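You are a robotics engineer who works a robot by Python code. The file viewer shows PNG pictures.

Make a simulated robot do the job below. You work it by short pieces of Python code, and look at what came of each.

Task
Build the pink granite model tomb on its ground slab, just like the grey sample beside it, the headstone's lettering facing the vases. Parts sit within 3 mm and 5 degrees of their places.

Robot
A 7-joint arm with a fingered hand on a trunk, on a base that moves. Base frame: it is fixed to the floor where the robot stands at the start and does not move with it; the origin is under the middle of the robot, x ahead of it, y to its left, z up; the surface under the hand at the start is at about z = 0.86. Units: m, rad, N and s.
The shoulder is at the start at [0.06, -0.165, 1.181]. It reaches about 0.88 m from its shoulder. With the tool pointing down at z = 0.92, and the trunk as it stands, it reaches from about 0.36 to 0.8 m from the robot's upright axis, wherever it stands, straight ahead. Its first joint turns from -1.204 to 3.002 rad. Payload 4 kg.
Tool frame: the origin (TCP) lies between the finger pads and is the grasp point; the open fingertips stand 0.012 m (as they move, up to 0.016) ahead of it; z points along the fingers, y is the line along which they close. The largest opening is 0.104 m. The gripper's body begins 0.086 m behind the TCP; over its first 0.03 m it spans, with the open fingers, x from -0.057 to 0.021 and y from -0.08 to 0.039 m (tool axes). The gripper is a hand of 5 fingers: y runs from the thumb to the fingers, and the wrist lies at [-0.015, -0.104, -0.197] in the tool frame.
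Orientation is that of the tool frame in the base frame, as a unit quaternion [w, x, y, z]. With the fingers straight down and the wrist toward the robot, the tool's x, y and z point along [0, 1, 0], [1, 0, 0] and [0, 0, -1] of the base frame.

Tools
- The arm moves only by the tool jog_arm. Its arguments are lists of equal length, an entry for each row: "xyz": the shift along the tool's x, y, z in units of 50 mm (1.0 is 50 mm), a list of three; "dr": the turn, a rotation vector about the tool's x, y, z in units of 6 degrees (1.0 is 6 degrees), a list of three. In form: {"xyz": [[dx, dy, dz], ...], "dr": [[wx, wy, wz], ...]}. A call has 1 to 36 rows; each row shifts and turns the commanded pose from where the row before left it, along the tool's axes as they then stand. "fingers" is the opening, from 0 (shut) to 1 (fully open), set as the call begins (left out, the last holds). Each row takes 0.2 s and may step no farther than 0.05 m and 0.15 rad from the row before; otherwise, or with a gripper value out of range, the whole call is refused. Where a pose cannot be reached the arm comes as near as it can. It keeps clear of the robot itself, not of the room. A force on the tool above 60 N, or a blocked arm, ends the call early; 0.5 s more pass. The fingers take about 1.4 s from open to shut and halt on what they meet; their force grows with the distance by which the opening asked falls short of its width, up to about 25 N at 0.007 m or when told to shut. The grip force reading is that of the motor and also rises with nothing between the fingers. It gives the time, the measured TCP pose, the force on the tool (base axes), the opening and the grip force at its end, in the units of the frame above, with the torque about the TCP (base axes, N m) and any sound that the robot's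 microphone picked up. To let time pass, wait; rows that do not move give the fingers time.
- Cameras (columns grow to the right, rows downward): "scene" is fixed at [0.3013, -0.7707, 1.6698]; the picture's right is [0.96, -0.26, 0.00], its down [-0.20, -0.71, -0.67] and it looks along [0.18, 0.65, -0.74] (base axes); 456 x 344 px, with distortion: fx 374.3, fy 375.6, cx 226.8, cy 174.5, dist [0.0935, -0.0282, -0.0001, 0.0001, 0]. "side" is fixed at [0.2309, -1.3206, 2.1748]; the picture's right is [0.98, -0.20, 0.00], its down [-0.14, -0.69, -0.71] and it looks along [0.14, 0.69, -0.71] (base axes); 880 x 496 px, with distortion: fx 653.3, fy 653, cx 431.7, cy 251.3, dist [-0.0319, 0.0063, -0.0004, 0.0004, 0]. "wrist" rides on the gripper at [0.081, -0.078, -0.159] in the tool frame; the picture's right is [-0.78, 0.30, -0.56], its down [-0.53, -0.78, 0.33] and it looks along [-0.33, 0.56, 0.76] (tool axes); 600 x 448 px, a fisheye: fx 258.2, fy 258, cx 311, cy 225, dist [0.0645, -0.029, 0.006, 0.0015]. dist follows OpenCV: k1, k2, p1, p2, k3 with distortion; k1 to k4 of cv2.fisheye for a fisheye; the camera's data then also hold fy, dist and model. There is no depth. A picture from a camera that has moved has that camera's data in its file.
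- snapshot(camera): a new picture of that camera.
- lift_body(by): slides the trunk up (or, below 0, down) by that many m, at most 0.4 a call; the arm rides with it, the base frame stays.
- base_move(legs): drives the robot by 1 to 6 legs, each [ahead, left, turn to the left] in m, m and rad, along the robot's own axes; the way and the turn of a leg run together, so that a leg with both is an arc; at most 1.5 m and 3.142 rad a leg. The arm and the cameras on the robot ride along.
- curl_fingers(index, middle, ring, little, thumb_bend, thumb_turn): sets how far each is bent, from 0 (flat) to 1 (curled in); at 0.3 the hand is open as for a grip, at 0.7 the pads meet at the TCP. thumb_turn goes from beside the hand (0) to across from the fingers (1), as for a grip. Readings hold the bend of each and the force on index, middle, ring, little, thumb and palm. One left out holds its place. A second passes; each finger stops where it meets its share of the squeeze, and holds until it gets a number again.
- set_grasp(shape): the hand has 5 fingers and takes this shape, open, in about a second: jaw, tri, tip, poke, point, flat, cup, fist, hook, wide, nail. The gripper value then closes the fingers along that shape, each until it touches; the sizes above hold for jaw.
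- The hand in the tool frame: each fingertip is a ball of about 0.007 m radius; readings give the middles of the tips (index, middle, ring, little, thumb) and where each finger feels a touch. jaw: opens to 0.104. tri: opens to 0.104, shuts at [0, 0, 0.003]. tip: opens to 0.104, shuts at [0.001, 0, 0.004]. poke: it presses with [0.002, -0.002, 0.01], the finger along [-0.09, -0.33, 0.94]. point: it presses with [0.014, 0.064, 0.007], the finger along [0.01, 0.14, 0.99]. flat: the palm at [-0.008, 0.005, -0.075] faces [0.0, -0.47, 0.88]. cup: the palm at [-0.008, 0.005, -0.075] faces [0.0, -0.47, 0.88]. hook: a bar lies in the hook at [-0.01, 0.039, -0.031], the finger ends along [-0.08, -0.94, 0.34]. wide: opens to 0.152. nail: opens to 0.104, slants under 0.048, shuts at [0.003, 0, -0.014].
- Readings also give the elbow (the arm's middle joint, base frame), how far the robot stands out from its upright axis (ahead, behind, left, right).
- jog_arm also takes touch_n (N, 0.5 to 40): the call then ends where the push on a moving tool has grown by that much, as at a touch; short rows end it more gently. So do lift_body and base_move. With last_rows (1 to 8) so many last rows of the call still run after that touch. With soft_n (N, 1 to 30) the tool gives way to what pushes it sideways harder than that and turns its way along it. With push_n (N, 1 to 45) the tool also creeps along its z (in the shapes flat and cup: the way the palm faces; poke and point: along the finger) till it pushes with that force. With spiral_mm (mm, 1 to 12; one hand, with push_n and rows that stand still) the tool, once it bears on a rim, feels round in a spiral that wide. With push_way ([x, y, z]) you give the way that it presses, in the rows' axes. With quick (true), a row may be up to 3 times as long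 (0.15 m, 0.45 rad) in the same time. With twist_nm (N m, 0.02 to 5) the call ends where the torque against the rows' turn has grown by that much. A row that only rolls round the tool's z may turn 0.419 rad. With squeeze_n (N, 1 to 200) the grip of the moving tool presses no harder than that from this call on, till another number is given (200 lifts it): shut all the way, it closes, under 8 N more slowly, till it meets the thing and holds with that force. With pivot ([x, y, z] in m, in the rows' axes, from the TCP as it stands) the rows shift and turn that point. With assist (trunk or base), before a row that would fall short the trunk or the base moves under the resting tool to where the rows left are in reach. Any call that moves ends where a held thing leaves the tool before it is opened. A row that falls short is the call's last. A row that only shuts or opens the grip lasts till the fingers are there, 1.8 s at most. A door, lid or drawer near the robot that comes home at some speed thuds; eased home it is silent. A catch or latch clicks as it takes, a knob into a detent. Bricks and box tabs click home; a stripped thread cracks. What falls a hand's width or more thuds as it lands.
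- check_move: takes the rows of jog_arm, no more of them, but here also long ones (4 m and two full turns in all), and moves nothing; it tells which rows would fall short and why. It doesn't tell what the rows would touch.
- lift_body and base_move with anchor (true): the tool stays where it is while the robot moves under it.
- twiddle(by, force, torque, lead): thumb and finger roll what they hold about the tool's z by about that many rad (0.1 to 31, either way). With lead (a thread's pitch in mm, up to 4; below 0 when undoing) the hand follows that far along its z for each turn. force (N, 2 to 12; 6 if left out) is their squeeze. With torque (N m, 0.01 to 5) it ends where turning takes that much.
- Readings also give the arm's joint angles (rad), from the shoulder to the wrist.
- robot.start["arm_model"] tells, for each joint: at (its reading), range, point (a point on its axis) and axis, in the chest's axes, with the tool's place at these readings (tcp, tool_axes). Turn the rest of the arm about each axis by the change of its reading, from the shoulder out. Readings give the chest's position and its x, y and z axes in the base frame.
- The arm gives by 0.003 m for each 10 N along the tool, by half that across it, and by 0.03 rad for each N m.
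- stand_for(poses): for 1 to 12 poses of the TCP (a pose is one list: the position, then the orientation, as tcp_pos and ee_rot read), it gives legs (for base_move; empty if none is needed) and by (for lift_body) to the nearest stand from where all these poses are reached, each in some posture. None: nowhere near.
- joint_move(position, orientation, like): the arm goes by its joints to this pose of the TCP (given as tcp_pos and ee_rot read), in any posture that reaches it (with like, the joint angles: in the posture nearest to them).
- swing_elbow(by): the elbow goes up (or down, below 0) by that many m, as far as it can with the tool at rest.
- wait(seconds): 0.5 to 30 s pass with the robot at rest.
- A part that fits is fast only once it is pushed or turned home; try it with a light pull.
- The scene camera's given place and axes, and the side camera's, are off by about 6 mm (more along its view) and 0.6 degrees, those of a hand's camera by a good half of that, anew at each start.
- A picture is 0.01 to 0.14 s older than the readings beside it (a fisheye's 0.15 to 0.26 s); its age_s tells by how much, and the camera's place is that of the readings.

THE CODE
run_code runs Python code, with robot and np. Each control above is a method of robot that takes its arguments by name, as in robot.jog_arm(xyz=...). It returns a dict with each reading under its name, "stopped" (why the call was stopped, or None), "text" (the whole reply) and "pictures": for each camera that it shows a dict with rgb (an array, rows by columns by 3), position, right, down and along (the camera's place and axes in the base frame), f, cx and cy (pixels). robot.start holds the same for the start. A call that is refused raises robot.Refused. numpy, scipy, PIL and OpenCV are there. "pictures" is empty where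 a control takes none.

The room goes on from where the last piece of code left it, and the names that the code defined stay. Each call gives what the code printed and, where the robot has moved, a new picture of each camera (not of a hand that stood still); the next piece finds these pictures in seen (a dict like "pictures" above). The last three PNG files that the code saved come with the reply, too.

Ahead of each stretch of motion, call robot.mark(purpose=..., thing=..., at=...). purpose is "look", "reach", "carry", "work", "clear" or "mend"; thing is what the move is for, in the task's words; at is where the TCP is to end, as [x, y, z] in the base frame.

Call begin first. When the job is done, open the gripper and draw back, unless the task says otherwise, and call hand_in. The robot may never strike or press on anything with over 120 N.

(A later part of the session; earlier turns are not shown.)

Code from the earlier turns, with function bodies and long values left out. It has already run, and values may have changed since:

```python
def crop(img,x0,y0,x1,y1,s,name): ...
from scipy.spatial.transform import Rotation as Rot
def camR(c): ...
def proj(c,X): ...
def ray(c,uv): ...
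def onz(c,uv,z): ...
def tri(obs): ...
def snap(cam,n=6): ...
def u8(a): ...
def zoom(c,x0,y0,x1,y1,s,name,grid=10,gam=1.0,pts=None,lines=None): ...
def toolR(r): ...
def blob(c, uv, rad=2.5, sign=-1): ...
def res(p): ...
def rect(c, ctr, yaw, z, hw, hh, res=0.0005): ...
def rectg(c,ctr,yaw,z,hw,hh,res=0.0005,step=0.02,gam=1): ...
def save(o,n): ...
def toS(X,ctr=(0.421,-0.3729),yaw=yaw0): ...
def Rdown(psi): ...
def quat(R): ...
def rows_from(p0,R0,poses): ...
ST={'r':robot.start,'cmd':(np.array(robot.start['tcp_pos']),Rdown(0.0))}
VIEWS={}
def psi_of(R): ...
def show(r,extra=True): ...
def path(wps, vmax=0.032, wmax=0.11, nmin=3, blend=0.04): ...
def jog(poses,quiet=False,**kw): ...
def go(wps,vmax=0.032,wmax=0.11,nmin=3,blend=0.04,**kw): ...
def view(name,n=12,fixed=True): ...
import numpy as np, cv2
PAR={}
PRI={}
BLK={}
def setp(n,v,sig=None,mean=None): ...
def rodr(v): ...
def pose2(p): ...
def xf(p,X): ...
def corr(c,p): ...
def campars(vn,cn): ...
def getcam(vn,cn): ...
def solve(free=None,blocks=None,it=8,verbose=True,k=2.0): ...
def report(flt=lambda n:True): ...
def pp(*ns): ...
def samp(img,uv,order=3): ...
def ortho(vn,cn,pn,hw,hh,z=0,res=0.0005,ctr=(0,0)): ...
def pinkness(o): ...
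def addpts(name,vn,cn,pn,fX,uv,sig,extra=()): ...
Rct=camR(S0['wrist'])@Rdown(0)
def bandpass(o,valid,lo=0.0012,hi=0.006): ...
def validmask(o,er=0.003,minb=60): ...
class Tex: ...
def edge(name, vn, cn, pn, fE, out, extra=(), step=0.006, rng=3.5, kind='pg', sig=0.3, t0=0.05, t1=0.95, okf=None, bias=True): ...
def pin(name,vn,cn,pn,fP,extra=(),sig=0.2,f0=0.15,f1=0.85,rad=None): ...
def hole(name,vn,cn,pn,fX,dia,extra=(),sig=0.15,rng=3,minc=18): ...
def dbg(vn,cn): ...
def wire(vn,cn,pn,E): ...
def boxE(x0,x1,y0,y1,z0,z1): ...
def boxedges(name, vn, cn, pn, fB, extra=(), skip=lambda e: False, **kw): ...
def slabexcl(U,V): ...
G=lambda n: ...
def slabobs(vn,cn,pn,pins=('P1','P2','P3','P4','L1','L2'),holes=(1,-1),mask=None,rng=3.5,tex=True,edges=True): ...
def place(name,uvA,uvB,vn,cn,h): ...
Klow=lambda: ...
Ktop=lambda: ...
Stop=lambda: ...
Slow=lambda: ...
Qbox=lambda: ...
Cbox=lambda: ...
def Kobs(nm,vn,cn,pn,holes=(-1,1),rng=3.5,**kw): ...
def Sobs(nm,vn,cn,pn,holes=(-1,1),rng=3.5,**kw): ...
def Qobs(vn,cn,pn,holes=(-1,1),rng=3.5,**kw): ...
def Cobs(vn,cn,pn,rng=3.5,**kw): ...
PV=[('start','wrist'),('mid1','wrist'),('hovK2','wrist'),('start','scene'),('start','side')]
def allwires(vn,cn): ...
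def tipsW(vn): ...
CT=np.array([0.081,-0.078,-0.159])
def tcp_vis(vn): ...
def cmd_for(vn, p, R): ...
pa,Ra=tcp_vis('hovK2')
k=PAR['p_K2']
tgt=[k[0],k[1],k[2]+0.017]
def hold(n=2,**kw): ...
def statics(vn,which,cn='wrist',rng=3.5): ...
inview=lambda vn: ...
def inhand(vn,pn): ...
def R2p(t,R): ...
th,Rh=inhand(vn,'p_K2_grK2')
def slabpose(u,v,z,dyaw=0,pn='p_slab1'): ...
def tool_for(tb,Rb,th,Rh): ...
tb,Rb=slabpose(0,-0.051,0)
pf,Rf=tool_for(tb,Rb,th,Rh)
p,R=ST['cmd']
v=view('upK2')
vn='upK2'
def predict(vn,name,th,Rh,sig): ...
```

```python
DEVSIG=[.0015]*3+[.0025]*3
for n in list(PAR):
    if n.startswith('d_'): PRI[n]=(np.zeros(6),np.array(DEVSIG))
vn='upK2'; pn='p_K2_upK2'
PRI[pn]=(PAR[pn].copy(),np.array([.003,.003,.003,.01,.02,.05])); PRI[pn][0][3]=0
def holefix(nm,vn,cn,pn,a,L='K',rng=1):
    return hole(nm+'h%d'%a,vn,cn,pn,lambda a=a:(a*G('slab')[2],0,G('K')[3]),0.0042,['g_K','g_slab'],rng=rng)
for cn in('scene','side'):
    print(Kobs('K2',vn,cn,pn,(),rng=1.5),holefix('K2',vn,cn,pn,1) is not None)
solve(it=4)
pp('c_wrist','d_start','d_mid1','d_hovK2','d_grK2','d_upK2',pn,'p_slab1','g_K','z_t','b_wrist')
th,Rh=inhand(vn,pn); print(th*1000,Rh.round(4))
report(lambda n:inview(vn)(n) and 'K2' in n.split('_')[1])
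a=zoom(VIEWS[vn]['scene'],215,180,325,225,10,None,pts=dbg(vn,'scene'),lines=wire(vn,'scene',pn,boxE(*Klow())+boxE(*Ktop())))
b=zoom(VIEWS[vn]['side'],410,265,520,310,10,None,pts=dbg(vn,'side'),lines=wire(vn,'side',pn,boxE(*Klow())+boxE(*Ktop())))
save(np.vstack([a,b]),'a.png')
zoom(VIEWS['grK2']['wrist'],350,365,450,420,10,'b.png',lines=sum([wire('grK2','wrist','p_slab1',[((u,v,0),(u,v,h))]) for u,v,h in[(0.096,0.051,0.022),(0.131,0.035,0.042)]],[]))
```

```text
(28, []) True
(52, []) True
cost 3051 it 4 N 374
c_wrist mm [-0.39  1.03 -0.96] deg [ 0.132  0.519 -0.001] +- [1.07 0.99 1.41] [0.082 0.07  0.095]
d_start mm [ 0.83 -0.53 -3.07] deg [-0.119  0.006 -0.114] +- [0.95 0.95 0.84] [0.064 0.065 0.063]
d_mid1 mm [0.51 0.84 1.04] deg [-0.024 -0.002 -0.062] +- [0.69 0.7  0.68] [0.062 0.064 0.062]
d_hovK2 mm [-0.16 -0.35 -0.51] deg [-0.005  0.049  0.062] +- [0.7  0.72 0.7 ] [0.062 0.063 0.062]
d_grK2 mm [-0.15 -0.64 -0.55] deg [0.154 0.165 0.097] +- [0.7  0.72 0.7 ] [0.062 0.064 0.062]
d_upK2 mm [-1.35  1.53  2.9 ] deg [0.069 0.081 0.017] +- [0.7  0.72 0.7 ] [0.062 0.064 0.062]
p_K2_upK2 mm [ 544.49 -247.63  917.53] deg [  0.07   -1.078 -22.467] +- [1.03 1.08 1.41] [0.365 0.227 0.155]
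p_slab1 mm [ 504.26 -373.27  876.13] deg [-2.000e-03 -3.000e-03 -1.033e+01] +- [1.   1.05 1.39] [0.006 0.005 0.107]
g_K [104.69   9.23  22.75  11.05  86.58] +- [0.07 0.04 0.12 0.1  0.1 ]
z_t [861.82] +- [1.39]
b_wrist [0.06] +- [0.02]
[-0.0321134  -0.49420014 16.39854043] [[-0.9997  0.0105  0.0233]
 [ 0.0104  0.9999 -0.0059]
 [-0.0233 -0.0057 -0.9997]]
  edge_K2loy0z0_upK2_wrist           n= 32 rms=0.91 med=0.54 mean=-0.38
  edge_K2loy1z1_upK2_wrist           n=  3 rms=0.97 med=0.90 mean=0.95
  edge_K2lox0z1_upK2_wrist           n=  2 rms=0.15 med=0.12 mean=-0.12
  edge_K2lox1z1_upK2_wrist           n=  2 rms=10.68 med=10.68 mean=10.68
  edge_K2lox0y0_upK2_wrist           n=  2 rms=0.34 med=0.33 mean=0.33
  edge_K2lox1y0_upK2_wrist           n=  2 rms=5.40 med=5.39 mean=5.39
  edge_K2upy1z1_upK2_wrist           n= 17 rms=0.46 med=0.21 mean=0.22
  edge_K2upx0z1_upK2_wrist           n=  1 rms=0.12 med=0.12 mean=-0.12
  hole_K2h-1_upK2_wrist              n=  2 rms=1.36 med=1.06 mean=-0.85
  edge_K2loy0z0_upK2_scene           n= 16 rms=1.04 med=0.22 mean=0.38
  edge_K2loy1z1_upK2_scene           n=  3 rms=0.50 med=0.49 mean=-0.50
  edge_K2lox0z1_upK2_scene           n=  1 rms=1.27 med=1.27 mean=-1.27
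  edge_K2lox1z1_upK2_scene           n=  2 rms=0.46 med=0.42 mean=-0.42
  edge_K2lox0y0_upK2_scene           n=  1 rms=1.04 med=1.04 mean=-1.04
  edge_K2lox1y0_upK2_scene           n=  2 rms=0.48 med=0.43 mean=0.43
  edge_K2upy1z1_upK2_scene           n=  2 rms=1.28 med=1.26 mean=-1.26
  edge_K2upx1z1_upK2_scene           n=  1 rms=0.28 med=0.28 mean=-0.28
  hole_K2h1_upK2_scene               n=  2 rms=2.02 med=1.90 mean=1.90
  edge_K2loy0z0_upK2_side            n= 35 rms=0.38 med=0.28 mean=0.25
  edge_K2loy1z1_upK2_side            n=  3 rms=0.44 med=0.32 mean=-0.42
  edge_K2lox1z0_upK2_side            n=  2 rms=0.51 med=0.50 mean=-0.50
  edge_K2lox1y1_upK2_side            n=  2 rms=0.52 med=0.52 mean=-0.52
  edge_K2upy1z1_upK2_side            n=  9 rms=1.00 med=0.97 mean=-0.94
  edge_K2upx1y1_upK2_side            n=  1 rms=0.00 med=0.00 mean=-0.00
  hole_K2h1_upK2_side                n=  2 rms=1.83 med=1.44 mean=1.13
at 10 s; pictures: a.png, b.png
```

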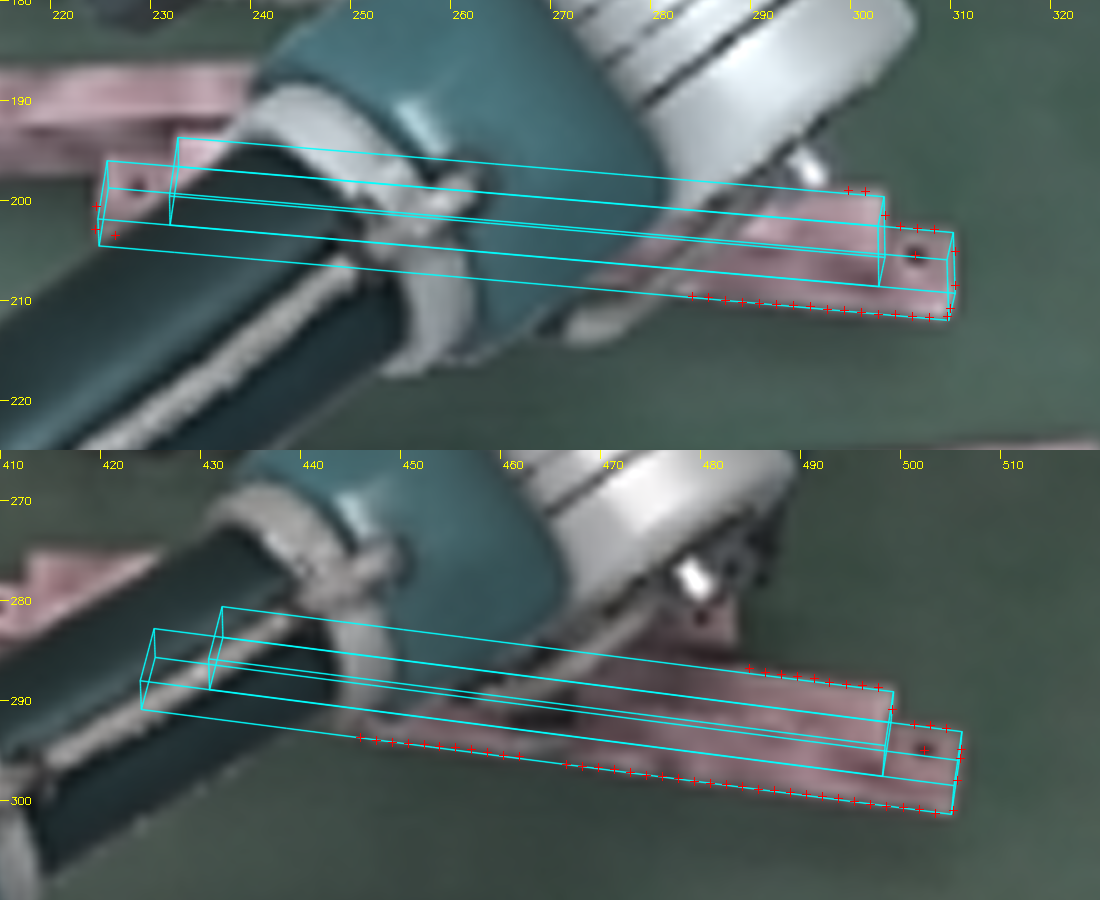

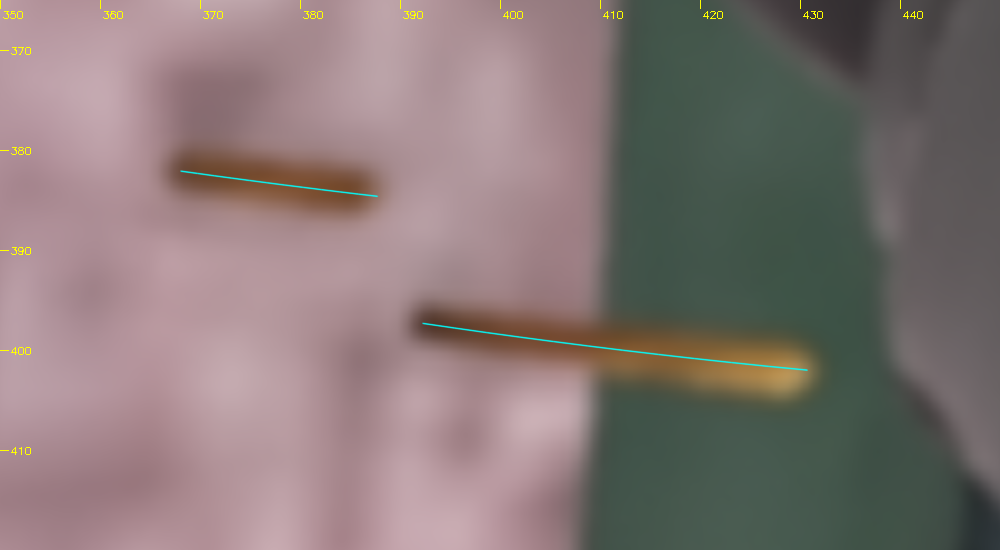

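```python
w1=snap('wrist',8); print(w1['age_s'],w1['position'],VIEWS['upK2']['wrist']['position'],VIEWS['upK2']['wrist']['age_s'],VIEWS['upK2']['scene']['age_s'])
r=robot.wait(seconds=0.5); ST['r']=r; show(r)
v=view('upK2b'); w2=v['wrist']; print(w2['position'],w2['age_s'])
a=VIEWS['upK2']['wrist']['rgb']
save(np.hstack([128+3*(w1['rgb']-a),128+3*(w2['rgb']-a)]),'a.png')
save(128+3*(v['scene']['rgb']-VIEWS['upK2']['scene']['rgb']),'b.png')
```

```text
0.249 [ 0.4399 -0.2865  1.0971] [ 0.4399 -0.2865  1.0971] 0.249 0.026
t 10.7 stopped None tcp [0.5445, -0.2478, 0.936] psi 66.93 zaxis [-0.0071 -0.0047 -1.    ] | err mm [0.5 1.5 1.7] deg [-0.09  0.21  0.07]
  F [-0.3, -0.1, -2.6] T [0.03, 0.04, -0.01] w 0.0114 gf 20.0 ff [10.9, 8.9, 0.1, 0.0, 19.9, 0.0]
   mean force: [-0.46, 0.13, -2.03]
   fingertips: [[0.009, 0.013, 0.0044], [-0.0085, 0.0133, 0.0038], [-0.0249, -0.0054, -0.0651], [-0.0367, -0.0051, -0.071], [0.0003, -0.0146, 0.0033]]
   touch: [[0.0086, 0.0088, 0.0034], [-0.009, 0.0087, 0.0036], -, -, [-0.0003, -0.0086, 0.0026]]
   joint angles: [1.162, 1.107, -1.147, 1.583, 1.843, -1.166, -0.815]
   elbow: [0.2157, -0.4594, 1.1218]
   chest position: [0.0036, -0.0042, 1.1806]
upK2b cam in tool [ 0.0818 -0.0779 -0.1599]
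[ 0.4398 -0.2867  1.0968] 0.225
at 11 s; pictures: scene, wrist, side, a.png, b.png
```

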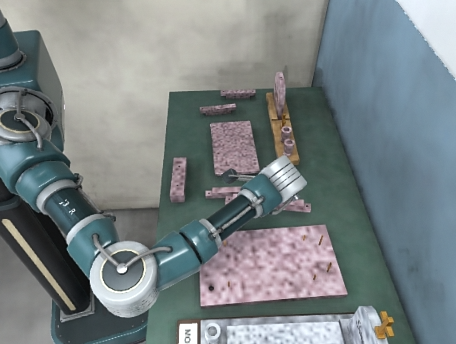

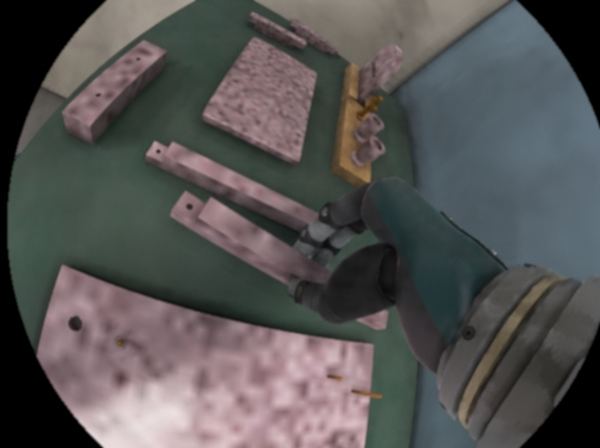

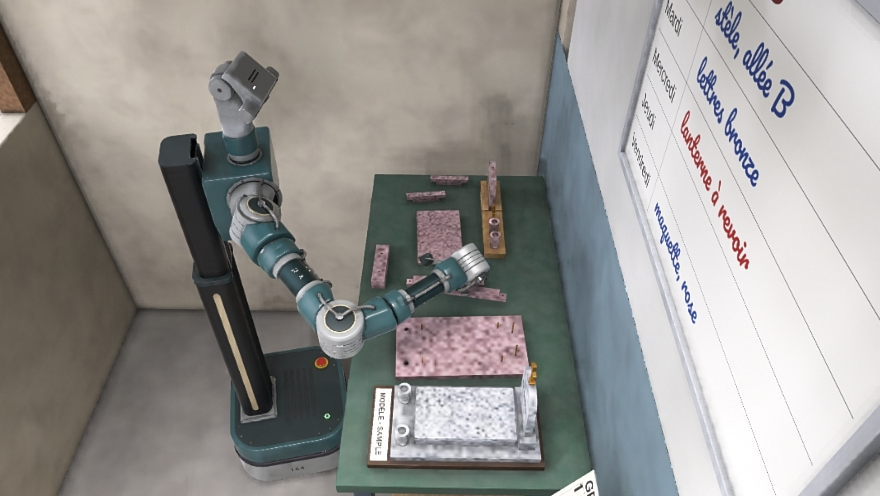

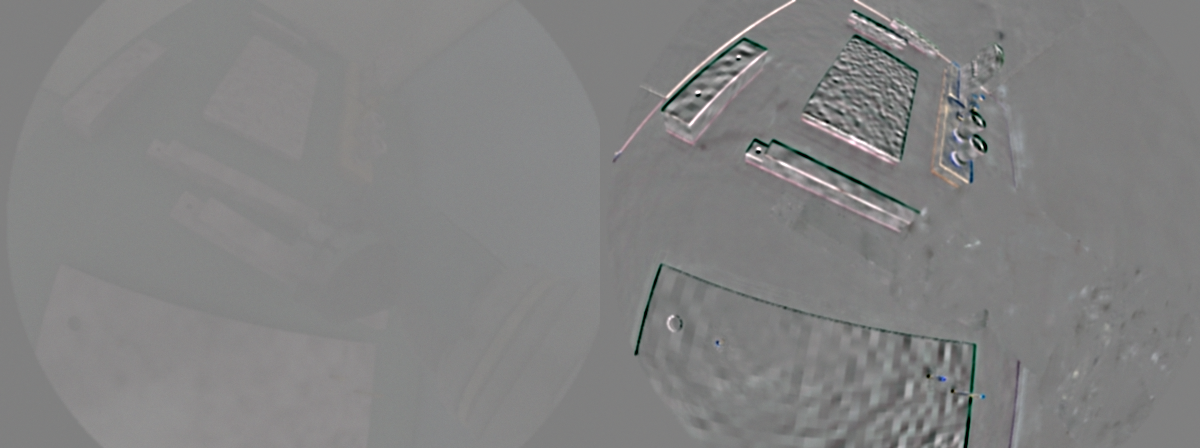

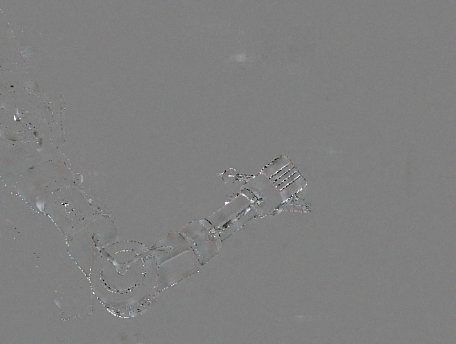

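```python
for k in [k for k in BLK if '_upK2_' in k]: BLK.pop(k)
for n in['d_start','d_mid1','d_hovK2','d_grK2']: PRI[n]=(np.zeros(6),np.array([.0025]*3+[.004]*3))
DEVSIG=[.0009]*3+[.002]*3
vn='upK2b'; pn='p_K2_upK2b'
for itr in range(2):
    print(slabobs(vn,'wrist','p_slab1'),statics(vn,['K1','Q','C'])); solve(free=['d_'+vn],blocks=inview(vn))
th,Rh=inhand('grK2','p_K2_grK2')
predict(vn,pn,th,Rh,[.002,.002,.002,.01,.02,.03])
for itr in range(2):
    print(Kobs('K2',vn,'wrist',pn,(-1,))); solve(free=[pn],blocks=inview(vn))
pp(pn)
for cn in('scene','side'):
    print(Kobs('K2',vn,cn,pn,(),rng=1.5),holefix('K2',vn,cn,pn,1) is not None)
holefix('K2',vn,'scene',pn,-1)
solve(it=4)
pp('c_wrist','d_start','d_mid1','d_hovK2','d_grK2','d_'+vn,pn,'p_slab1','g_K','z_t','b_wrist')
th,Rh=inhand(vn,pn); print(th*1000,Rh.round(4))
report(lambda n:inview(vn)(n) and 'K2' in n.split('_')[1])
```

```text
(72, 46, 3) [(93, [True]), (65, [True, True]), 80]
cost 190 it 6 N 6
(72, 46, 3) [(93, [True]), (66, [True, True]), 80]
cost 194 it 3 N 6
(61, [True])
cost 16 it 5 N 6
(61, [True])
cost 16 it 4 N 6
p_K2_upK2b mm [ 544.67 -246.76  918.02] deg [ -0.946  -0.096 -22.233] +- [0.07 0.14 0.37] [0.403 0.239 0.109]
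(29, []) True
(51, []) True
cost 3007 it 4 N 374
c_wrist mm [ 0.1  0.8 -1.4] deg [0.154 0.465 0.001] +- [1.07 1.04 1.39] [0.091 0.082 0.102]
d_start mm [ 0.37 -0.11 -3.24] deg [-0.142  0.06  -0.128] +- [1.15 1.13 0.98] [0.078 0.079 0.077]
d_mid1 mm [-0.15  1.06  0.85] deg [-0.044  0.049 -0.073] +- [0.78 0.82 0.76] [0.076 0.079 0.076]
d_hovK2 mm [-0.89 -0.4  -0.63] deg [-0.026  0.104  0.051] +- [0.71 0.71 0.73] [0.076 0.077 0.076]
d_grK2 mm [-0.89 -0.67 -0.67] deg [0.135 0.223 0.084] +- [0.71 0.71 0.73] [0.077 0.077 0.076]
d_upK2b mm [0.23 0.25 0.37] deg [0.076 0.062 0.017] +- [0.71 0.71 0.72] [0.076 0.076 0.076]
p_K2_upK2b mm [ 544.24 -246.37  917.28] deg [ -1.568  -0.43  -22.409] +- [1.07 1.07 1.25] [0.367 0.19  0.143]
p_slab1 mm [ 503.75 -373.22  876.54] deg [-2.0000e-03 -4.0000e-03 -1.0321e+01] +- [1.03 1.06 1.25] [0.006 0.005 0.109]
g_K [104.84   9.25  22.79  11.09  86.63] +- [0.07 0.04 0.12 0.1  0.1 ]
z_t [862.12] +- [1.25]
b_wrist [0.05] +- [0.02]
[ 0.27424997  0.75814421 19.53316827] [[-0.9999  0.0113  0.0127]
 [ 0.0115  0.9997  0.0227]
 [-0.0124  0.0229 -0.9997]]
  edge_K2loy0z0_upK2b_wrist          n= 32 rms=0.37 med=0.17 mean=-0.07
  edge_K2loy1z1_upK2b_wrist          n=  3 rms=0.51 med=0.49 mean=0.49
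  edge_K2lox0z1_upK2b_wrist          n=  2 rms=0.51 med=0.50 mean=-0.50
  edge_K2lox1z1_upK2b_wrist          n=  2 rms=1.41 med=1.39 mean=-1.39
  edge_K2lox0y0_upK2b_wrist          n=  2 rms=0.13 med=0.11 mean=-0.11
  edge_K2lox1y0_upK2b_wrist          n=  2 rms=0.92 med=0.92 mean=0.92
  edge_K2upy1z1_upK2b_wrist          n= 17 rms=0.44 med=0.36 mean=-0.39
  edge_K2upx0z1_upK2b_wrist          n=  1 rms=0.33 med=0.33 mean=-0.33
  hole_K2h-1_upK2b_wrist             n=  2 rms=0.63 med=0.60 mean=-0.60
  edge_K2loy0z0_upK2b_scene          n= 16 rms=0.71 med=0.51 mean=-0.40
  edge_K2loy1z1_upK2b_scene          n=  3 rms=0.17 med=0.20 mean=-0.15
  edge_K2lox0z1_upK2b_scene          n=  1 rms=0.82 med=0.82 mean=-0.82
  edge_K2lox1z1_upK2b_scene          n=  2 rms=0.68 med=0.67 mean=-0.67
  edge_K2lox0y0_upK2b_scene          n=  2 rms=0.74 med=0.73 mean=-0.73
  edge_K2lox1y0_upK2b_scene          n=  2 rms=0.22 med=0.17 mean=-0.14
  edge_K2upy1z1_upK2b_scene          n=  2 rms=0.49 med=0.48 mean=-0.48
  edge_K2upx1z1_upK2b_scene          n=  1 rms=0.39 med=0.39 mean=-0.39
  hole_K2h1_upK2b_scene              n=  2 rms=1.13 med=1.08 mean=1.08
  edge_K2loy0z0_upK2b_side           n= 33 rms=0.66 med=0.54 mean=-0.55
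  edge_K2loy1z1_upK2b_side           n=  3 rms=0.20 med=0.14 mean=-0.15
  edge_K2lox1z0_upK2b_side           n=  2 rms=0.54 med=0.53 mean=-0.53
  edge_K2lox1y1_upK2b_side           n=  2 rms=0.32 med=0.32 mean=-0.32
  edge_K2upy1z1_upK2b_side           n=  9 rms=0.25 med=0.25 mean=-0.12
  edge_K2upx1y1_upK2b_side           n=  2 rms=0.30 med=0.29 mean=-0.06
  hole_K2h1_upK2b_side               n=  2 rms=1.08 med=0.80 mean=0.80
  hole_K2h-1_upK2b_scene             n=  2 rms=0.63 med=0.60 mean=0.60
at 11 s; pictures: none, as the robot has not moved
```

```python
setp('e_bot',[0.001],0.001)
def gnd(fB): 
    def f():
        b=list(fB()); b[4]+=PAR['e_bot'][0]; return b
    return f
def Kobs(nm,vn,cn,pn,holes=(-1,1),rng=3.5,ground=True,**kw):
    n=boxedges(nm+'lo',vn,cn,pn,gnd(Klow) if ground else Klow,['g_K','e_bot'],rng=rng,step=0.004,**kw)+boxedges(nm+'up',vn,cn,pn,Ktop,['g_K'],skip=lambda t:'z0' in t,rng=rng,step=0.004,**kw)
    h=[hole(nm+'h%d'%a,vn,cn,pn,lambda a=a:(a*G('slab')[2],0,G('K')[3]),0.0042,['g_K','g_slab'],rng=rng if cn=='wrist' else 1) is not None for a in holes]
    return n,h
def Sobs(nm,vn,cn,pn,holes=(-1,1),rng=3.5,ground=True,**kw):
    n=boxedges(nm+'up',vn,cn,pn,Stop,['g_K','g_S'],rng=rng,step=0.004,**kw)+boxedges(nm+'lo',vn,cn,pn,gnd(Slow) if ground else Slow,['g_K','g_S','e_bot'],skip=lambda t:'z1' in t,rng=rng,step=0.004,**kw)
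    h=[hole(nm+'h%d'%a,vn,cn,pn,lambda a=a:(a*G('slab')[3],0,G('K')[2]),0.0042,['g_K','g_slab'],rng=rng if cn=='wrist' else 1) is not None for a in holes]
    return n,h
def Qobs(vn,cn,pn,holes=(-1,1),rng=3.5,ground=True,**kw):
    n=boxedges('Q',vn,cn,pn,gnd(Qbox) if ground else Qbox,['g_Q','e_bot'],rng=rng,step=0.005,**kw)
    h=[hole('Qh%d'%a,vn,cn,pn,lambda a=a:(a*G('slab')[5],0,G('Q')[2]),0.0042,['g_Q','g_slab'],rng=rng if cn=='wrist' else 1) is not None for a in holes]
    return n,h
for vn,cn in PV:
    hh=(-1,) if cn=='wrist' else (-1,1); rg=2.5 if cn=='wrist' else 1.5
    Kobs('K1',vn,cn,'p_K1',hh,rg),Kobs('K2',vn,cn,'p_K2',hh,rg),Qobs(vn,cn,'p_Q',rng=rg)
    if (vn,cn)!=('start','wrist'): Sobs('S1',vn,cn,'p_S1',(),rg),Sobs('S2',vn,cn,'p_S2',(),rg)
for vn in('grK2','upK2b'): statics(vn,['K1','Q'])
Kobs('K2','grK2','wrist','p_K2_grK2',(-1,))
PRI[pn][0][3]=0; PRI[pn][1][3]=0.004
solve(it=4)
vn='upK2b'
pp('c_wrist','d_'+vn,pn,'p_slab1','g_K','g_Q','g_S','g_C','z_t','b_wrist','e_bot')
th,Rh=inhand(vn,pn); print(th*1000,Rh.round(4))
report(lambda n:inview(vn)(n) and 'K2' in n.split('_')[1])
# hole and pin sizes
for q in [('grK2','p_K2_grK2'),('upK2b',pn)]:
    print(hole('tmp',q[0],'wrist',q[1],lambda:(-0.096,0,G('K')[3]),0.0042).round(2)); BLK.pop('hole_tmp_%s_wrist'%q[0])
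c=getcam('grK2','wrist'); X=xf(PAR['p_slab1'],[0.131,0.035,0.033]); 
d=np.arange(-0.006,0.0061,0.0005); Pp=proj(c,X+d[:,None]*np.cross((X-c['position'])*[1,1,0]/np.linalg.norm((X-c['position'])[:2]),[0,0,1])); print(samp(c['rgb'],Pp)[:,0].round(0))
```

```text
cost 2085 it 4 N 375
c_wrist mm [ 0.44  0.65 -2.06] deg [ 0.153  0.46  -0.001] +- [1.07 1.04 1.4 ] [0.091 0.082 0.102]
d_upK2b mm [0.27 0.21 0.32] deg [0.074 0.063 0.018] +- [0.71 0.71 0.72] [0.076 0.076 0.076]
p_K2_upK2b mm [ 544.29 -246.11  916.95] deg [ -0.053  -0.678 -22.48 ] +- [1.07 1.08 1.25] [0.212 0.18  0.138]
p_slab1 mm [ 503.63 -373.34  877.42] deg [-2.0000e-03 -5.0000e-03 -1.0317e+01] +- [1.03 1.06 1.25] [0.006 0.005 0.109]
g_K [104.94   9.19  24.36  12.2   86.61] +- [0.07 0.04 0.21 0.19 0.1 ]
g_Q [69.83 18.06 30.25] +- [0.1  0.05 0.21]
g_S [59.9  41.97] +- [0.14 0.21]
g_C [107.81  63.33  10.54  21.11] +- [0.2  0.07 0.31 0.27]
z_t [861.56] +- [1.25]
b_wrist [0.01] +- [0.02]
e_bot [1.27] +- [0.18]
[ 0.32154288  1.02131665 19.9364319 ] [[-0.9998  0.0103  0.0167]
 [ 0.0102  0.9999 -0.0038]
 [-0.0167 -0.0036 -0.9999]]
  edge_K2loy0z0_upK2b_wrist          n= 32 rms=0.38 med=0.19 mean=0.04
  edge_K2loy1z1_upK2b_wrist          n=  3 rms=0.79 med=0.76 mean=0.77
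  edge_K2lox0z1_upK2b_wrist          n=  2 rms=0.25 med=0.24 mean=-0.24
  edge_K2lox1z1_upK2b_wrist          n=  2 rms=0.39 med=0.36 mean=-0.36
  edge_K2lox0y0_upK2b_wrist          n=  2 rms=0.39 med=0.39 mean=-0.39
  edge_K2lox1y0_upK2b_wrist          n=  2 rms=0.35 med=0.28 mean=0.28
  edge_K2upy1z1_upK2b_wrist          n= 17 rms=0.23 med=0.16 mean=-0.12
  edge_K2upx0z1_upK2b_wrist          n=  1 rms=0.03 med=0.03 mean=0.03
  hole_K2h-1_upK2b_wrist             n=  2 rms=0.86 med=0.72 mean=-0.72
  edge_K2loy0z0_upK2b_scene          n= 16 rms=0.66 med=0.24 mean=-0.09
  edge_K2loy1z1_upK2b_scene          n=  3 rms=0.14 med=0.06 mean=0.11
  edge_K2lox0z1_upK2b_scene          n=  1 rms=0.90 med=0.90 mean=-0.90
  edge_K2lox1z1_upK2b_scene          n=  2 rms=0.63 med=0.63 mean=-0.63
  edge_K2lox0y0_upK2b_scene          n=  2 rms=0.84 med=0.82 mean=-0.82
  edge_K2lox1y0_upK2b_scene          n=  2 rms=0.28 med=0.23 mean=-0.23
  edge_K2upy1z1_upK2b_scene          n=  2 rms=0.20 med=0.16 mean=-0.16
  edge_K2upx1z1_upK2b_scene          n=  1 rms=0.47 med=0.47 mean=-0.47
  hole_K2h1_upK2b_scene              n=  2 rms=0.85 med=0.85 mean=0.85
  edge_K2loy0z0_upK2b_side           n= 33 rms=0.33 med=0.21 mean=-0.08
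  edge_K2loy1z1_upK2b_side           n=  3 rms=0.18 med=0.13 mean=0.12
  edge_K2lox1z0_upK2b_side           n=  2 rms=0.50 med=0.50 mean=-0.50
  edge_K2lox1y1_upK2b_side           n=  2 rms=0.32 med=0.32 mean=-0.32
  edge_K2upy1z1_upK2b_side           n=  9 rms=0.31 med=0.23 mean=0.21
  edge_K2upx1y1_upK2b_side           n=  2 rms=0.43 med=0.31 mean=-0.30
  hole_K2h1_upK2b_side               n=  2 rms=0.65 med=0.54 mean=0.54
  hole_K2h-1_upK2b_scene             n=  2 rms=0.68 med=0.68 mean=0.68
[189.82 204.11   1.21 122.09  -1.38  -0.88   0.67   1.04]
[189.02 206.23   1.13 117.47  -1.28  -0.42   0.69   1.07]
[ 67.  68.  69.  69.  71.  75.  81.  91. 103. 116. 129. 141. 149. 154.
 154. 147. 132. 113.  95.  81.  74.  71.  69.  69.  69.]
at 11 s; pictures: none, as the robot has not moved
```

```python
def goS(wps,vmax=0.032,wmax=0.11,nmin=3,blend=0.04,still=2,**kw):
    P=path(wps,vmax,wmax,nmin,blend); return jog(P+[P[-1]]*still,**kw)
def cmd_body(vn,pn,u,v,z,dyaw=0,ps='p_slab1'):
    th,Rh=inhand(vn,pn); return cmd_for(vn,*tool_for(*slabpose(u,v,z,dyaw,ps),th,Rh))
PRI['g_K']=(np.array([.105,.009,.024,.012,.0867]),np.array([1,1,1,1,3])*1e-4)
w1=cmd_body('upK2b','p_K2_upK2b',-0.002,-0.02,0.05); w2=cmd_body('upK2b','p_K2_upK2b',0,-0.051,0.045); w3=cmd_body('upK2b','p_K2_upK2b',0,-0.051,0.028)
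print(w3[0],psi_of(w3[1]),w3[1][:,2])
r=goS([w1,w2,w3],vmax=0.026,blend=0.02)
v=view('ovK2'); zoom(v['wrist'],100,120,460,400,3.5,'a.png',grid=20)
a=zoom(v['scene'],200,240,350,310,8,None);b=zoom(v['side'],390,320,540,385,8,None); save(np.vstack([a,b]),'b.png')
```

```text
[ 0.4946484  -0.4266893   0.92280644] 79.02895575799695 [-1.41805844e-02 -7.04831442e-04 -9.99899202e-01]
t 13.2 stopped None tcp [0.4952, -0.4268, 0.9251] psi 78.87 zaxis [-1.410e-02 -6.000e-04 -9.999e-01] | err mm [ 0.6 -0.1  2.3] deg [ 0.   -0.   -0.16]
  F [0.2, 0.3, -1.9] T [-0.05, 0.01, -0.03] w 0.0113 gf 20.1 ff [10.7, 8.8, 0.0, 0.1, 19.5, 0.2]
   mean force: [0.14, -0.58, -2.57]
   fingertips: [[0.009, 0.013, 0.0044], [-0.0085, 0.0133, 0.0038], [-0.0248, -0.0035, -0.0664], [-0.0367, -0.0051, -0.071], [0.0003, -0.0146, 0.0033]]
   touch: [[0.0093, 0.0089, 0.0039], [-0.0085, 0.0086, 0.004], -, -, [0.0003, -0.0091, 0.0026]]
   joint angles: [1.107, 1.262, -1.103, 1.216, 2.072, -1.487, -1.484]
   elbow: [0.1713, -0.4839, 1.1352]
   joints allow a turn about the tool's z of: [4.189, -1.571]
   chest position: [0.0023, -0.0048, 1.1819]
ovK2 cam in tool [ 0.0817 -0.0788 -0.1589]
at 13 s; pictures: scene, wrist, side, a.png, b.png
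```

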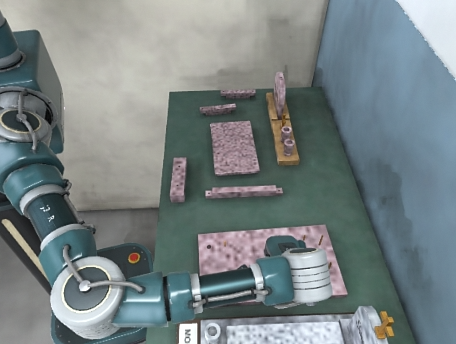

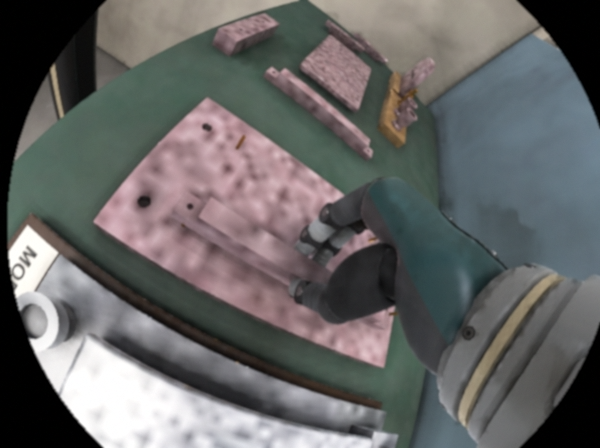

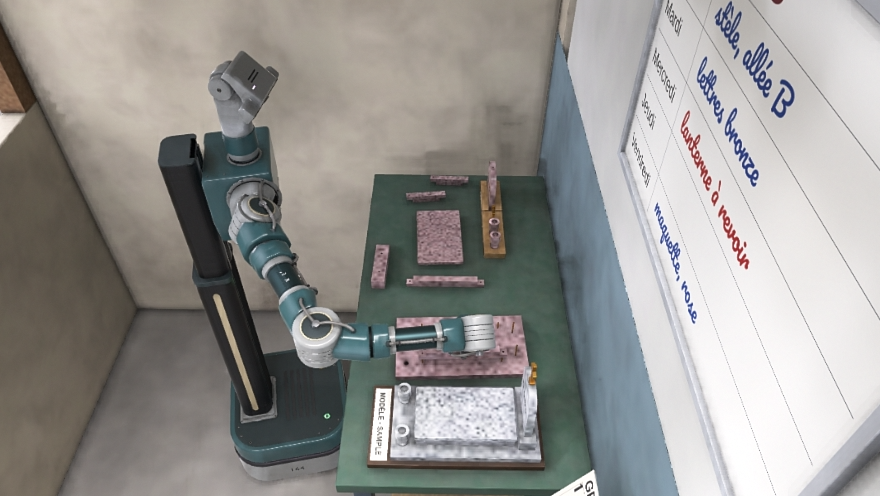

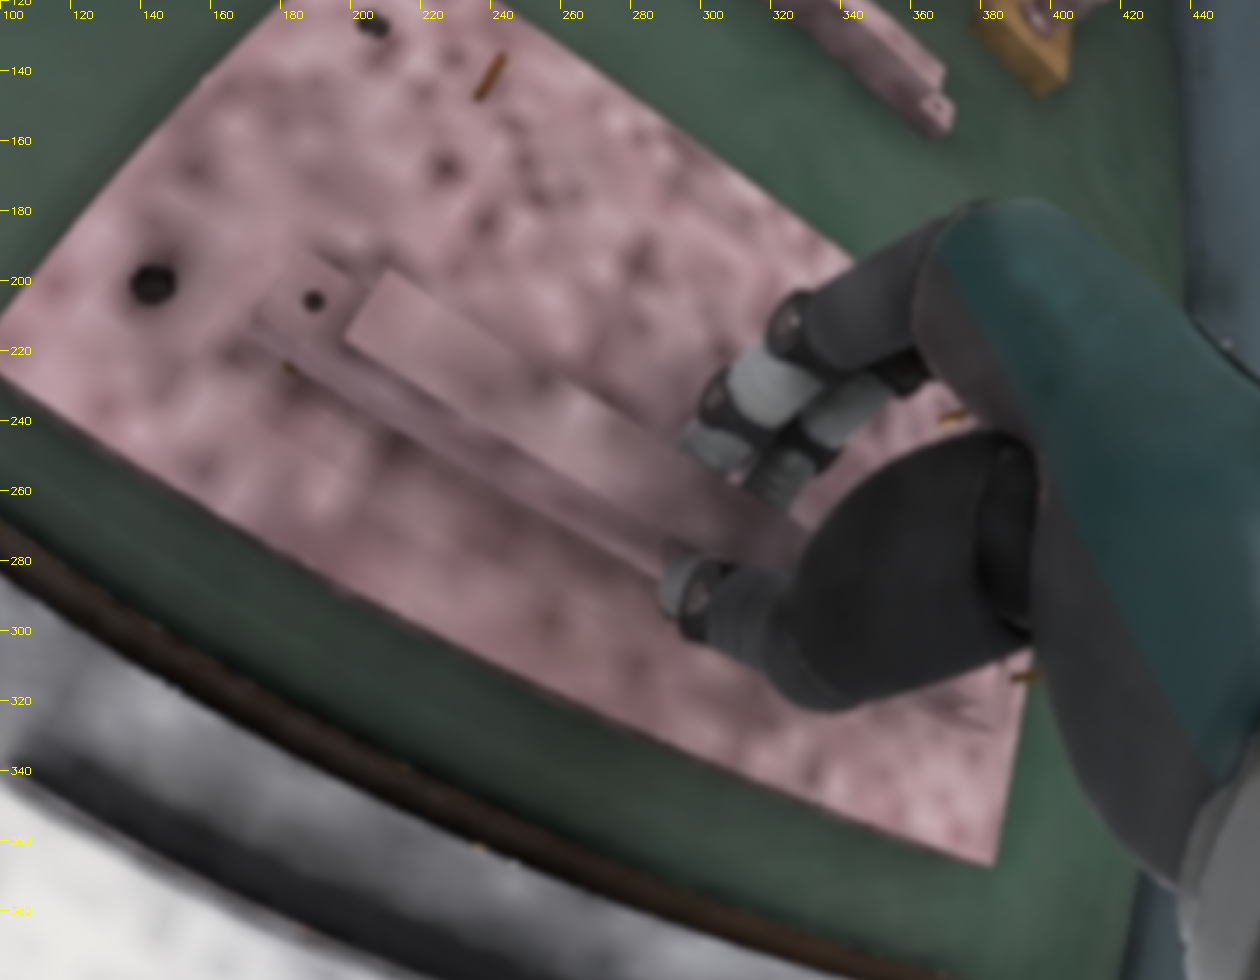

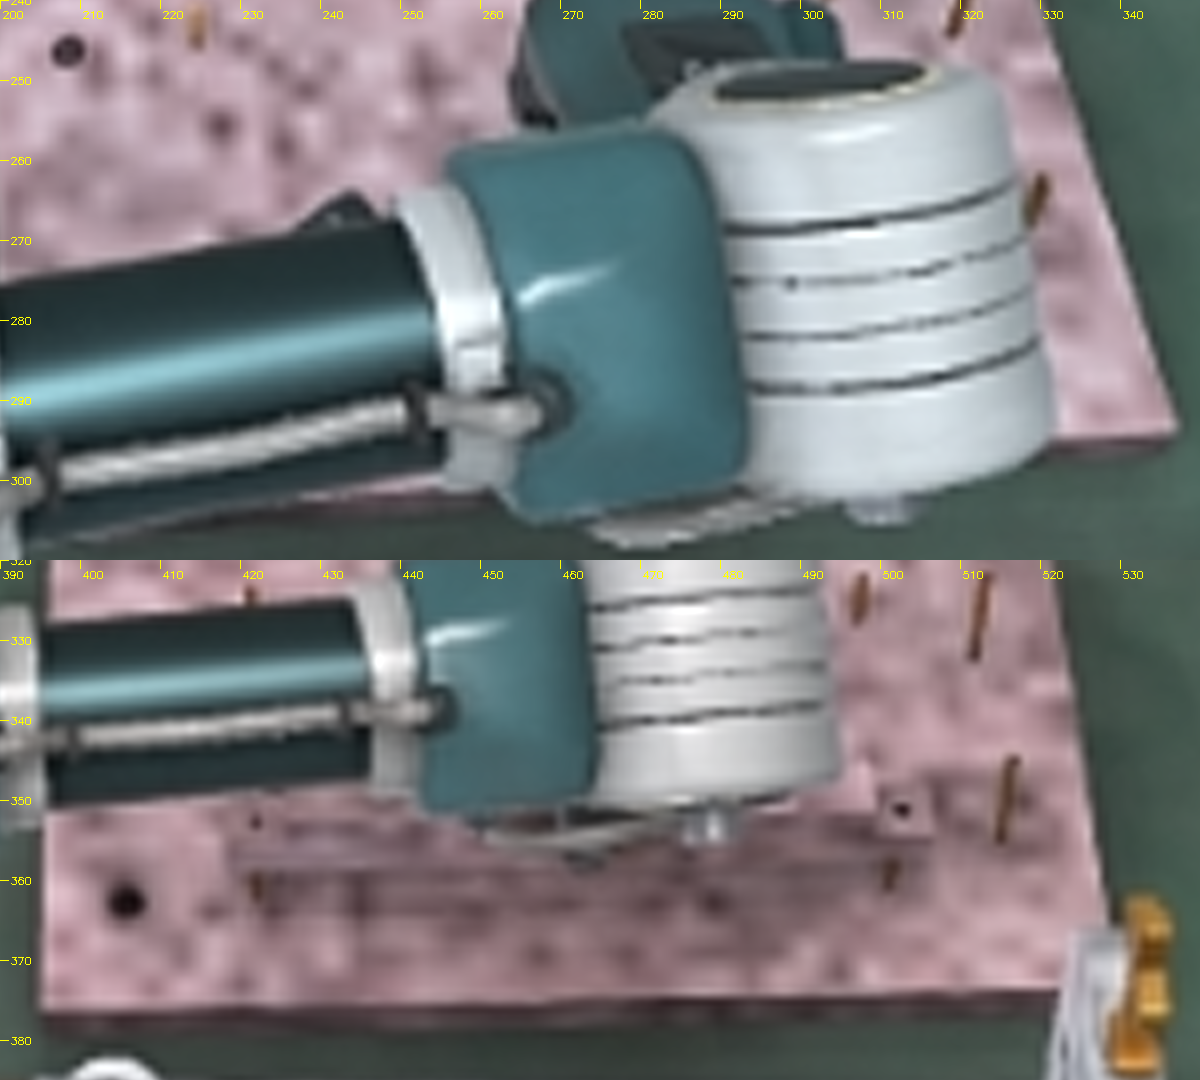

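```python
def occ_img(vn,cn,items,dil=4):
    c=getcam(vn,cn); m=np.zeros(c['rgb'].shape[:2],np.uint8)
    for pn,b in items:
        b=list(b); n=max(1,int((b[1]-b[0])/0.03)); xs=np.linspace(b[0],b[1],n+1); ny=max(1,int((b[3]-b[2])/0.03)); ys=np.linspace(b[2],b[3],ny+1)
        for i in range(n):
            for j in range(ny):
                X=np.array([(x,y,z) for x in xs[i:i+2] for y in ys[j:j+2] for z in b[4:6]])
                cv2.fillConvexPoly(m,cv2.convexHull(proj(c,xf(PAR[pn],X)).round().astype(np.int32)),1)
    return cv2.dilate(m,cv2.getStructuringElement(cv2.MORPH_ELLIPSE,(2*dil+1,2*dil+1)))>0 if dil else m>0
def occ_mask(vn,cn,pn,z,items,dil=4):
    m=occ_img(vn,cn,items,dil); c=getcam(vn,cn)
    def f(U,V):
        uv=proj(c,xf(PAR[pn],np.stack([U,V,np.full_like(U,z)],-1))).round().astype(int)
        return ~m[np.clip(uv[...,1],0,m.shape[0]-1),np.clip(uv[...,0],0,m.shape[1]-1)]
    return f
def rel(pn,ps='p_slab1'):
    t,R=pose2(PAR[pn]); ts,Rs=pose2(PAR[ps]); return R2p((t-ts)@Rs,Rs.T@R)
def relpts(pn,X,ps='p_slab1'):
    ts,Rs=pose2(PAR[ps]); return (xf(PAR[pn],X)-ts)@Rs
def tie(name,va,pa,vb,pb,st,sr):
    st=np.array(st,float)*np.ones(3);sr=np.array(sr,float)*np.ones(3)
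    def f():
        t1,R1=inhand(va,pa);t2,R2=inhand(vb,pb); return np.r_[(t2-t1)/st,Rot.from_matrix(R2@R1.T).as_rotvec()/sr]
    BLK['con_'+name+'_%s_'%vb]=([pa,pb,'d_'+va,'d_'+vb,'c_wrist'],f)
vn='ovK2'; pn='p_K2_ovK2'
th,Rh=inhand('upK2b','p_K2_upK2b')
for itr in range(2):
    predict(vn,pn,th,Rh,[.01,.01,.01,.1,.1,.1])
    mk=occ_mask(vn,'wrist','p_slab1',0,[(pn,Klow()),(pn,Ktop())])
    print(slabobs(vn,'wrist','p_slab1',pins=('P1',),mask=mk),statics(vn,['K1','Q','C'])); solve(free=['d_'+vn],blocks=inview(vn))
predict(vn,pn,th,Rh,[.01,.01,.01,.1,.1,.1]); pp('d_'+vn)
print('pred',(relpts(pn,[(-.096,0,0),(.096,0,0)])*1000).round(2))
tie('K2','upK2b','p_K2_upK2b',vn,pn,0.0002,0.002)
print(holefix('K2',vn,'wrist',pn,-1,rng=3)); print(holefix('K2',vn,'side',pn,-1),holefix('K2',vn,'side',pn,1))
report(lambda n:inview(vn)(n) and 'K2' in n.split('_')[1])
mk=occ_mask(vn,'side','p_slab1',0,[(pn,Klow()),(pn,Ktop())],3)
print(slabobs(vn,'side','p_slab1',pins=('L1','L2'),holes=(-1,),mask=mk,rng=1.5))
solve(it=3)
pp('c_wrist','d_'+vn,pn,'p_slab1','g_slab','g_K')
report(inview(vn))
print('fit',(relpts(pn,[(-.096,0,0),(.096,0,0)])*1000).round(2),np.degrees(rel(pn)[3:]))
zoom(VIEWS[vn]['wrist'],140,160,420,380,4.5,'a.png',grid=20,pts=dbg(vn,'wrist'),lines=wire(vn,'wrist',pn,boxE(*Klow())+boxE(*Ktop()))+wire(vn,'wrist','p_slab1',[((u,v,0),(u,v,0.021)) for u in(-.096,.096) for v in(-.051,.051)]))
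a=VIEWS['upK2b']['wrist']['rgb'];b=VIEWS[vn]['wrist']['rgb']
save(np.vstack([zoom(a,340,295,400,345,12,None),zoom(b,340,295,400,345,12,None)]),'b.png')
```

```text
(59, 43, 1) [(101, [True]), (37, [True, True]), 67]
cost 227 it 7 N 6
(56, 44, 1) [(105, [True]), (36, [True, True]), 68]
cost 223 it 5 N 6
d_ovK2 mm [-0.14 -1.13 -0.07] deg [0.062 0.178 0.093] +- [0.1  0.07 0.05] [0.013 0.021 0.011]
pred [[-96.35 -52.22  27.94]
 [ 95.65 -52.97  28.89]]
[189.61495338 205.92336931   1.18835439 116.55647651  -1.71961702
  -0.83088297   0.70738395   1.05510037]
[421.92044761 352.66576787   0.47922603 127.0877702   -1.5705337
   0.78662699   0.47233127   0.73484657] [5.02814874e+02 3.51251906e+02 2.93519625e-01 1.35061906e+02
 3.64552739e+00 5.27682161e+00 7.03139260e-01 1.20841647e+00]
  con_K2_ovK2_                       n=  6 rms=0.00 med=0.00 mean=0.00
  hole_K2h-1_ovK2_wrist              n=  2 rms=3.03 med=2.50 mean=-1.72
  hole_K2h-1_ovK2_side               n=  2 rms=1.78 med=1.67 mean=-1.67
  hole_K2h1_ovK2_side                n=  2 rms=2.03 med=2.03 mean=-2.03
(44, 42, 2)
cost 2390 it 3 N 387
c_wrist mm [ 0.42  0.33 -1.8 ] deg [0.169 0.512 0.011] +- [1.01 0.97 1.32] [0.082 0.071 0.095]
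d_ovK2 mm [-0.   -0.67 -0.04] deg [0.038 0.112 0.067] +- [0.59 0.58 0.58] [0.064 0.065 0.064]
p_K2_ovK2 mm [ 494.4  -425.18  905.89] deg [ 5.0000e-03 -5.6000e-02 -1.0592e+01] +- [0.97 1.01 1.24] [0.233 0.197 0.158]
p_slab1 mm [ 503.92 -373.35  877.13] deg [-0.0000e+00 -4.0000e-03 -1.0305e+01] +- [0.97 1.   1.23] [0.006 0.005 0.105]
g_slab [160.04  90.44  95.97  51.13 131.02  35.15 135.    52.05] +- [0.07 0.05 0.04 0.06 0.12 0.05 0.14 0.13]
g_K [104.97   9.15  24.1   11.98  86.67] +- [0.06 0.03 0.07 0.07 0.09]
  tex_slab_ovK2_wrist                n=112 rms=1.60 med=0.68 mean=0.01
  edge_slaby1z1_ovK2_wrist           n= 20 rms=0.44 med=0.37 mean=0.38
  edge_slabx0z1_ovK2_wrist           n= 17 rms=0.65 med=0.45 mean=0.60
  edge_slabx1z1_ovK2_wrist           n=  7 rms=0.71 med=0.54 mean=0.12
  edge_K1loy0z0_ovK2_wrist           n= 46 rms=0.66 med=0.49 mean=-0.32
  edge_K1loy1z1_ovK2_wrist           n=  6 rms=3.17 med=0.91 mean=-1.94
  edge_K1lox0z1_ovK2_wrist           n=  2 rms=0.66 med=0.63 mean=-0.63
  edge_K1lox1z1_ovK2_wrist           n=  2 rms=0.49 med=0.46 mean=-0.19
  edge_K1lox0y0_ovK2_wrist           n=  2 rms=0.21 med=0.20 mean=-0.06
  edge_K1lox1y0_ovK2_wrist           n=  2 rms=0.22 med=0.21 mean=0.21
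  edge_K1upy1z1_ovK2_wrist           n= 41 rms=0.45 med=0.33 mean=-0.14
  edge_K1upx0z1_ovK2_wrist           n=  2 rms=0.77 med=0.76 mean=-0.76
  edge_K1upx1z1_ovK2_wrist           n=  2 rms=0.46 med=0.41 mean=-0.22
  edge_Qy0z0_ovK2_wrist              n= 21 rms=1.08 med=0.57 mean=0.18
  edge_Qx0z0_ovK2_wrist              n=  5 rms=0.90 med=0.85 mean=-0.87
  edge_Qx1z1_ovK2_wrist              n=  5 rms=0.31 med=0.21 mean=-0.10
  edge_Qx0y1_ovK2_wrist              n=  4 rms=0.35 med=0.26 mean=0.26
  edge_Qx1y0_ovK2_wrist              n=  1 rms=4.29 med=4.29 mean=4.29
  edge_Cy0z1_ovK2_wrist              n= 25 rms=0.32 med=0.12 mean=0.02
  edge_Cy1z1_ovK2_wrist              n= 24 rms=0.61 med=0.50 mean=0.04
  edge_Cx0z0_ovK2_wrist              n=  9 rms=0.60 med=0.29 mean=-0.41
  edge_Cx1z1_ovK2_wrist              n=  6 rms=0.40 med=0.37 mean=-0.02
  edge_Cx0y0_ovK2_wrist              n=  2 rms=0.90 med=0.71 mean=0.71
  edge_Cx0y1_ovK2_wrist              n=  2 rms=2.46 med=2.37 mean=2.37
  pin_P1_ovK2_wrist                  n=  3 rms=0.74 med=0.66 mean=0.71
  hole_V1_ovK2_wrist                 n=  2 rms=0.18 med=0.16 mean=-0.16
  hole_V-1_ovK2_wrist                n=  2 rms=0.32 med=0.31 mean=-0.31
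  hole_K1h-1_ovK2_wrist              n=  2 rms=26.84 med=26.22 mean=5.76
  hole_Qh-1_ovK2_wrist               n=  2 rms=3.73 med=3.57 mean=-1.06
  hole_Qh1_ovK2_wrist                n=  2 rms=16.22 med=16.16 mean=-1.31
  con_K2_ovK2_                       n=  6 rms=0.69 med=0.36 mean=0.11
  hole_K2h-1_ovK2_wrist              n=  2 rms=0.51 med=0.51 mean=-0.03
  hole_K2h-1_ovK2_side               n=  2 rms=1.73 med=1.69 mean=-1.69
  hole_K2h1_ovK2_side                n=  2 rms=1.18 med=1.18 mean=-1.18
  tex_slab_ovK2_side                 n= 88 rms=1.36 med=0.96 mean=-0.05
  edge_slaby1z1_ovK2_side            n= 19 rms=0.45 med=0.25 mean=0.23
  edge_slabx0z1_ovK2_side            n=  9 rms=0.36 med=0.33 mean=-0.15
  edge_slabx1z1_ovK2_side            n= 14 rms=0.24 med=0.21 mean=0.02
  pin_L1_ovK2_side                   n=  2 rms=0.27 med=0.27 mean=-0.27
  pin_L2_ovK2_side                   n=  2 rms=0.19 med=0.19 mean=-0.05
  hole_V-1_ovK2_side                 n=  2 rms=0.05 med=0.04 mean=-0.04
fit [[-96.09 -52.22  28.67]
 [ 95.91 -53.18  28.84]] [ 0.00560436 -0.05184063 -0.28699   ]
at 13 s; pictures: a.png, b.png
```

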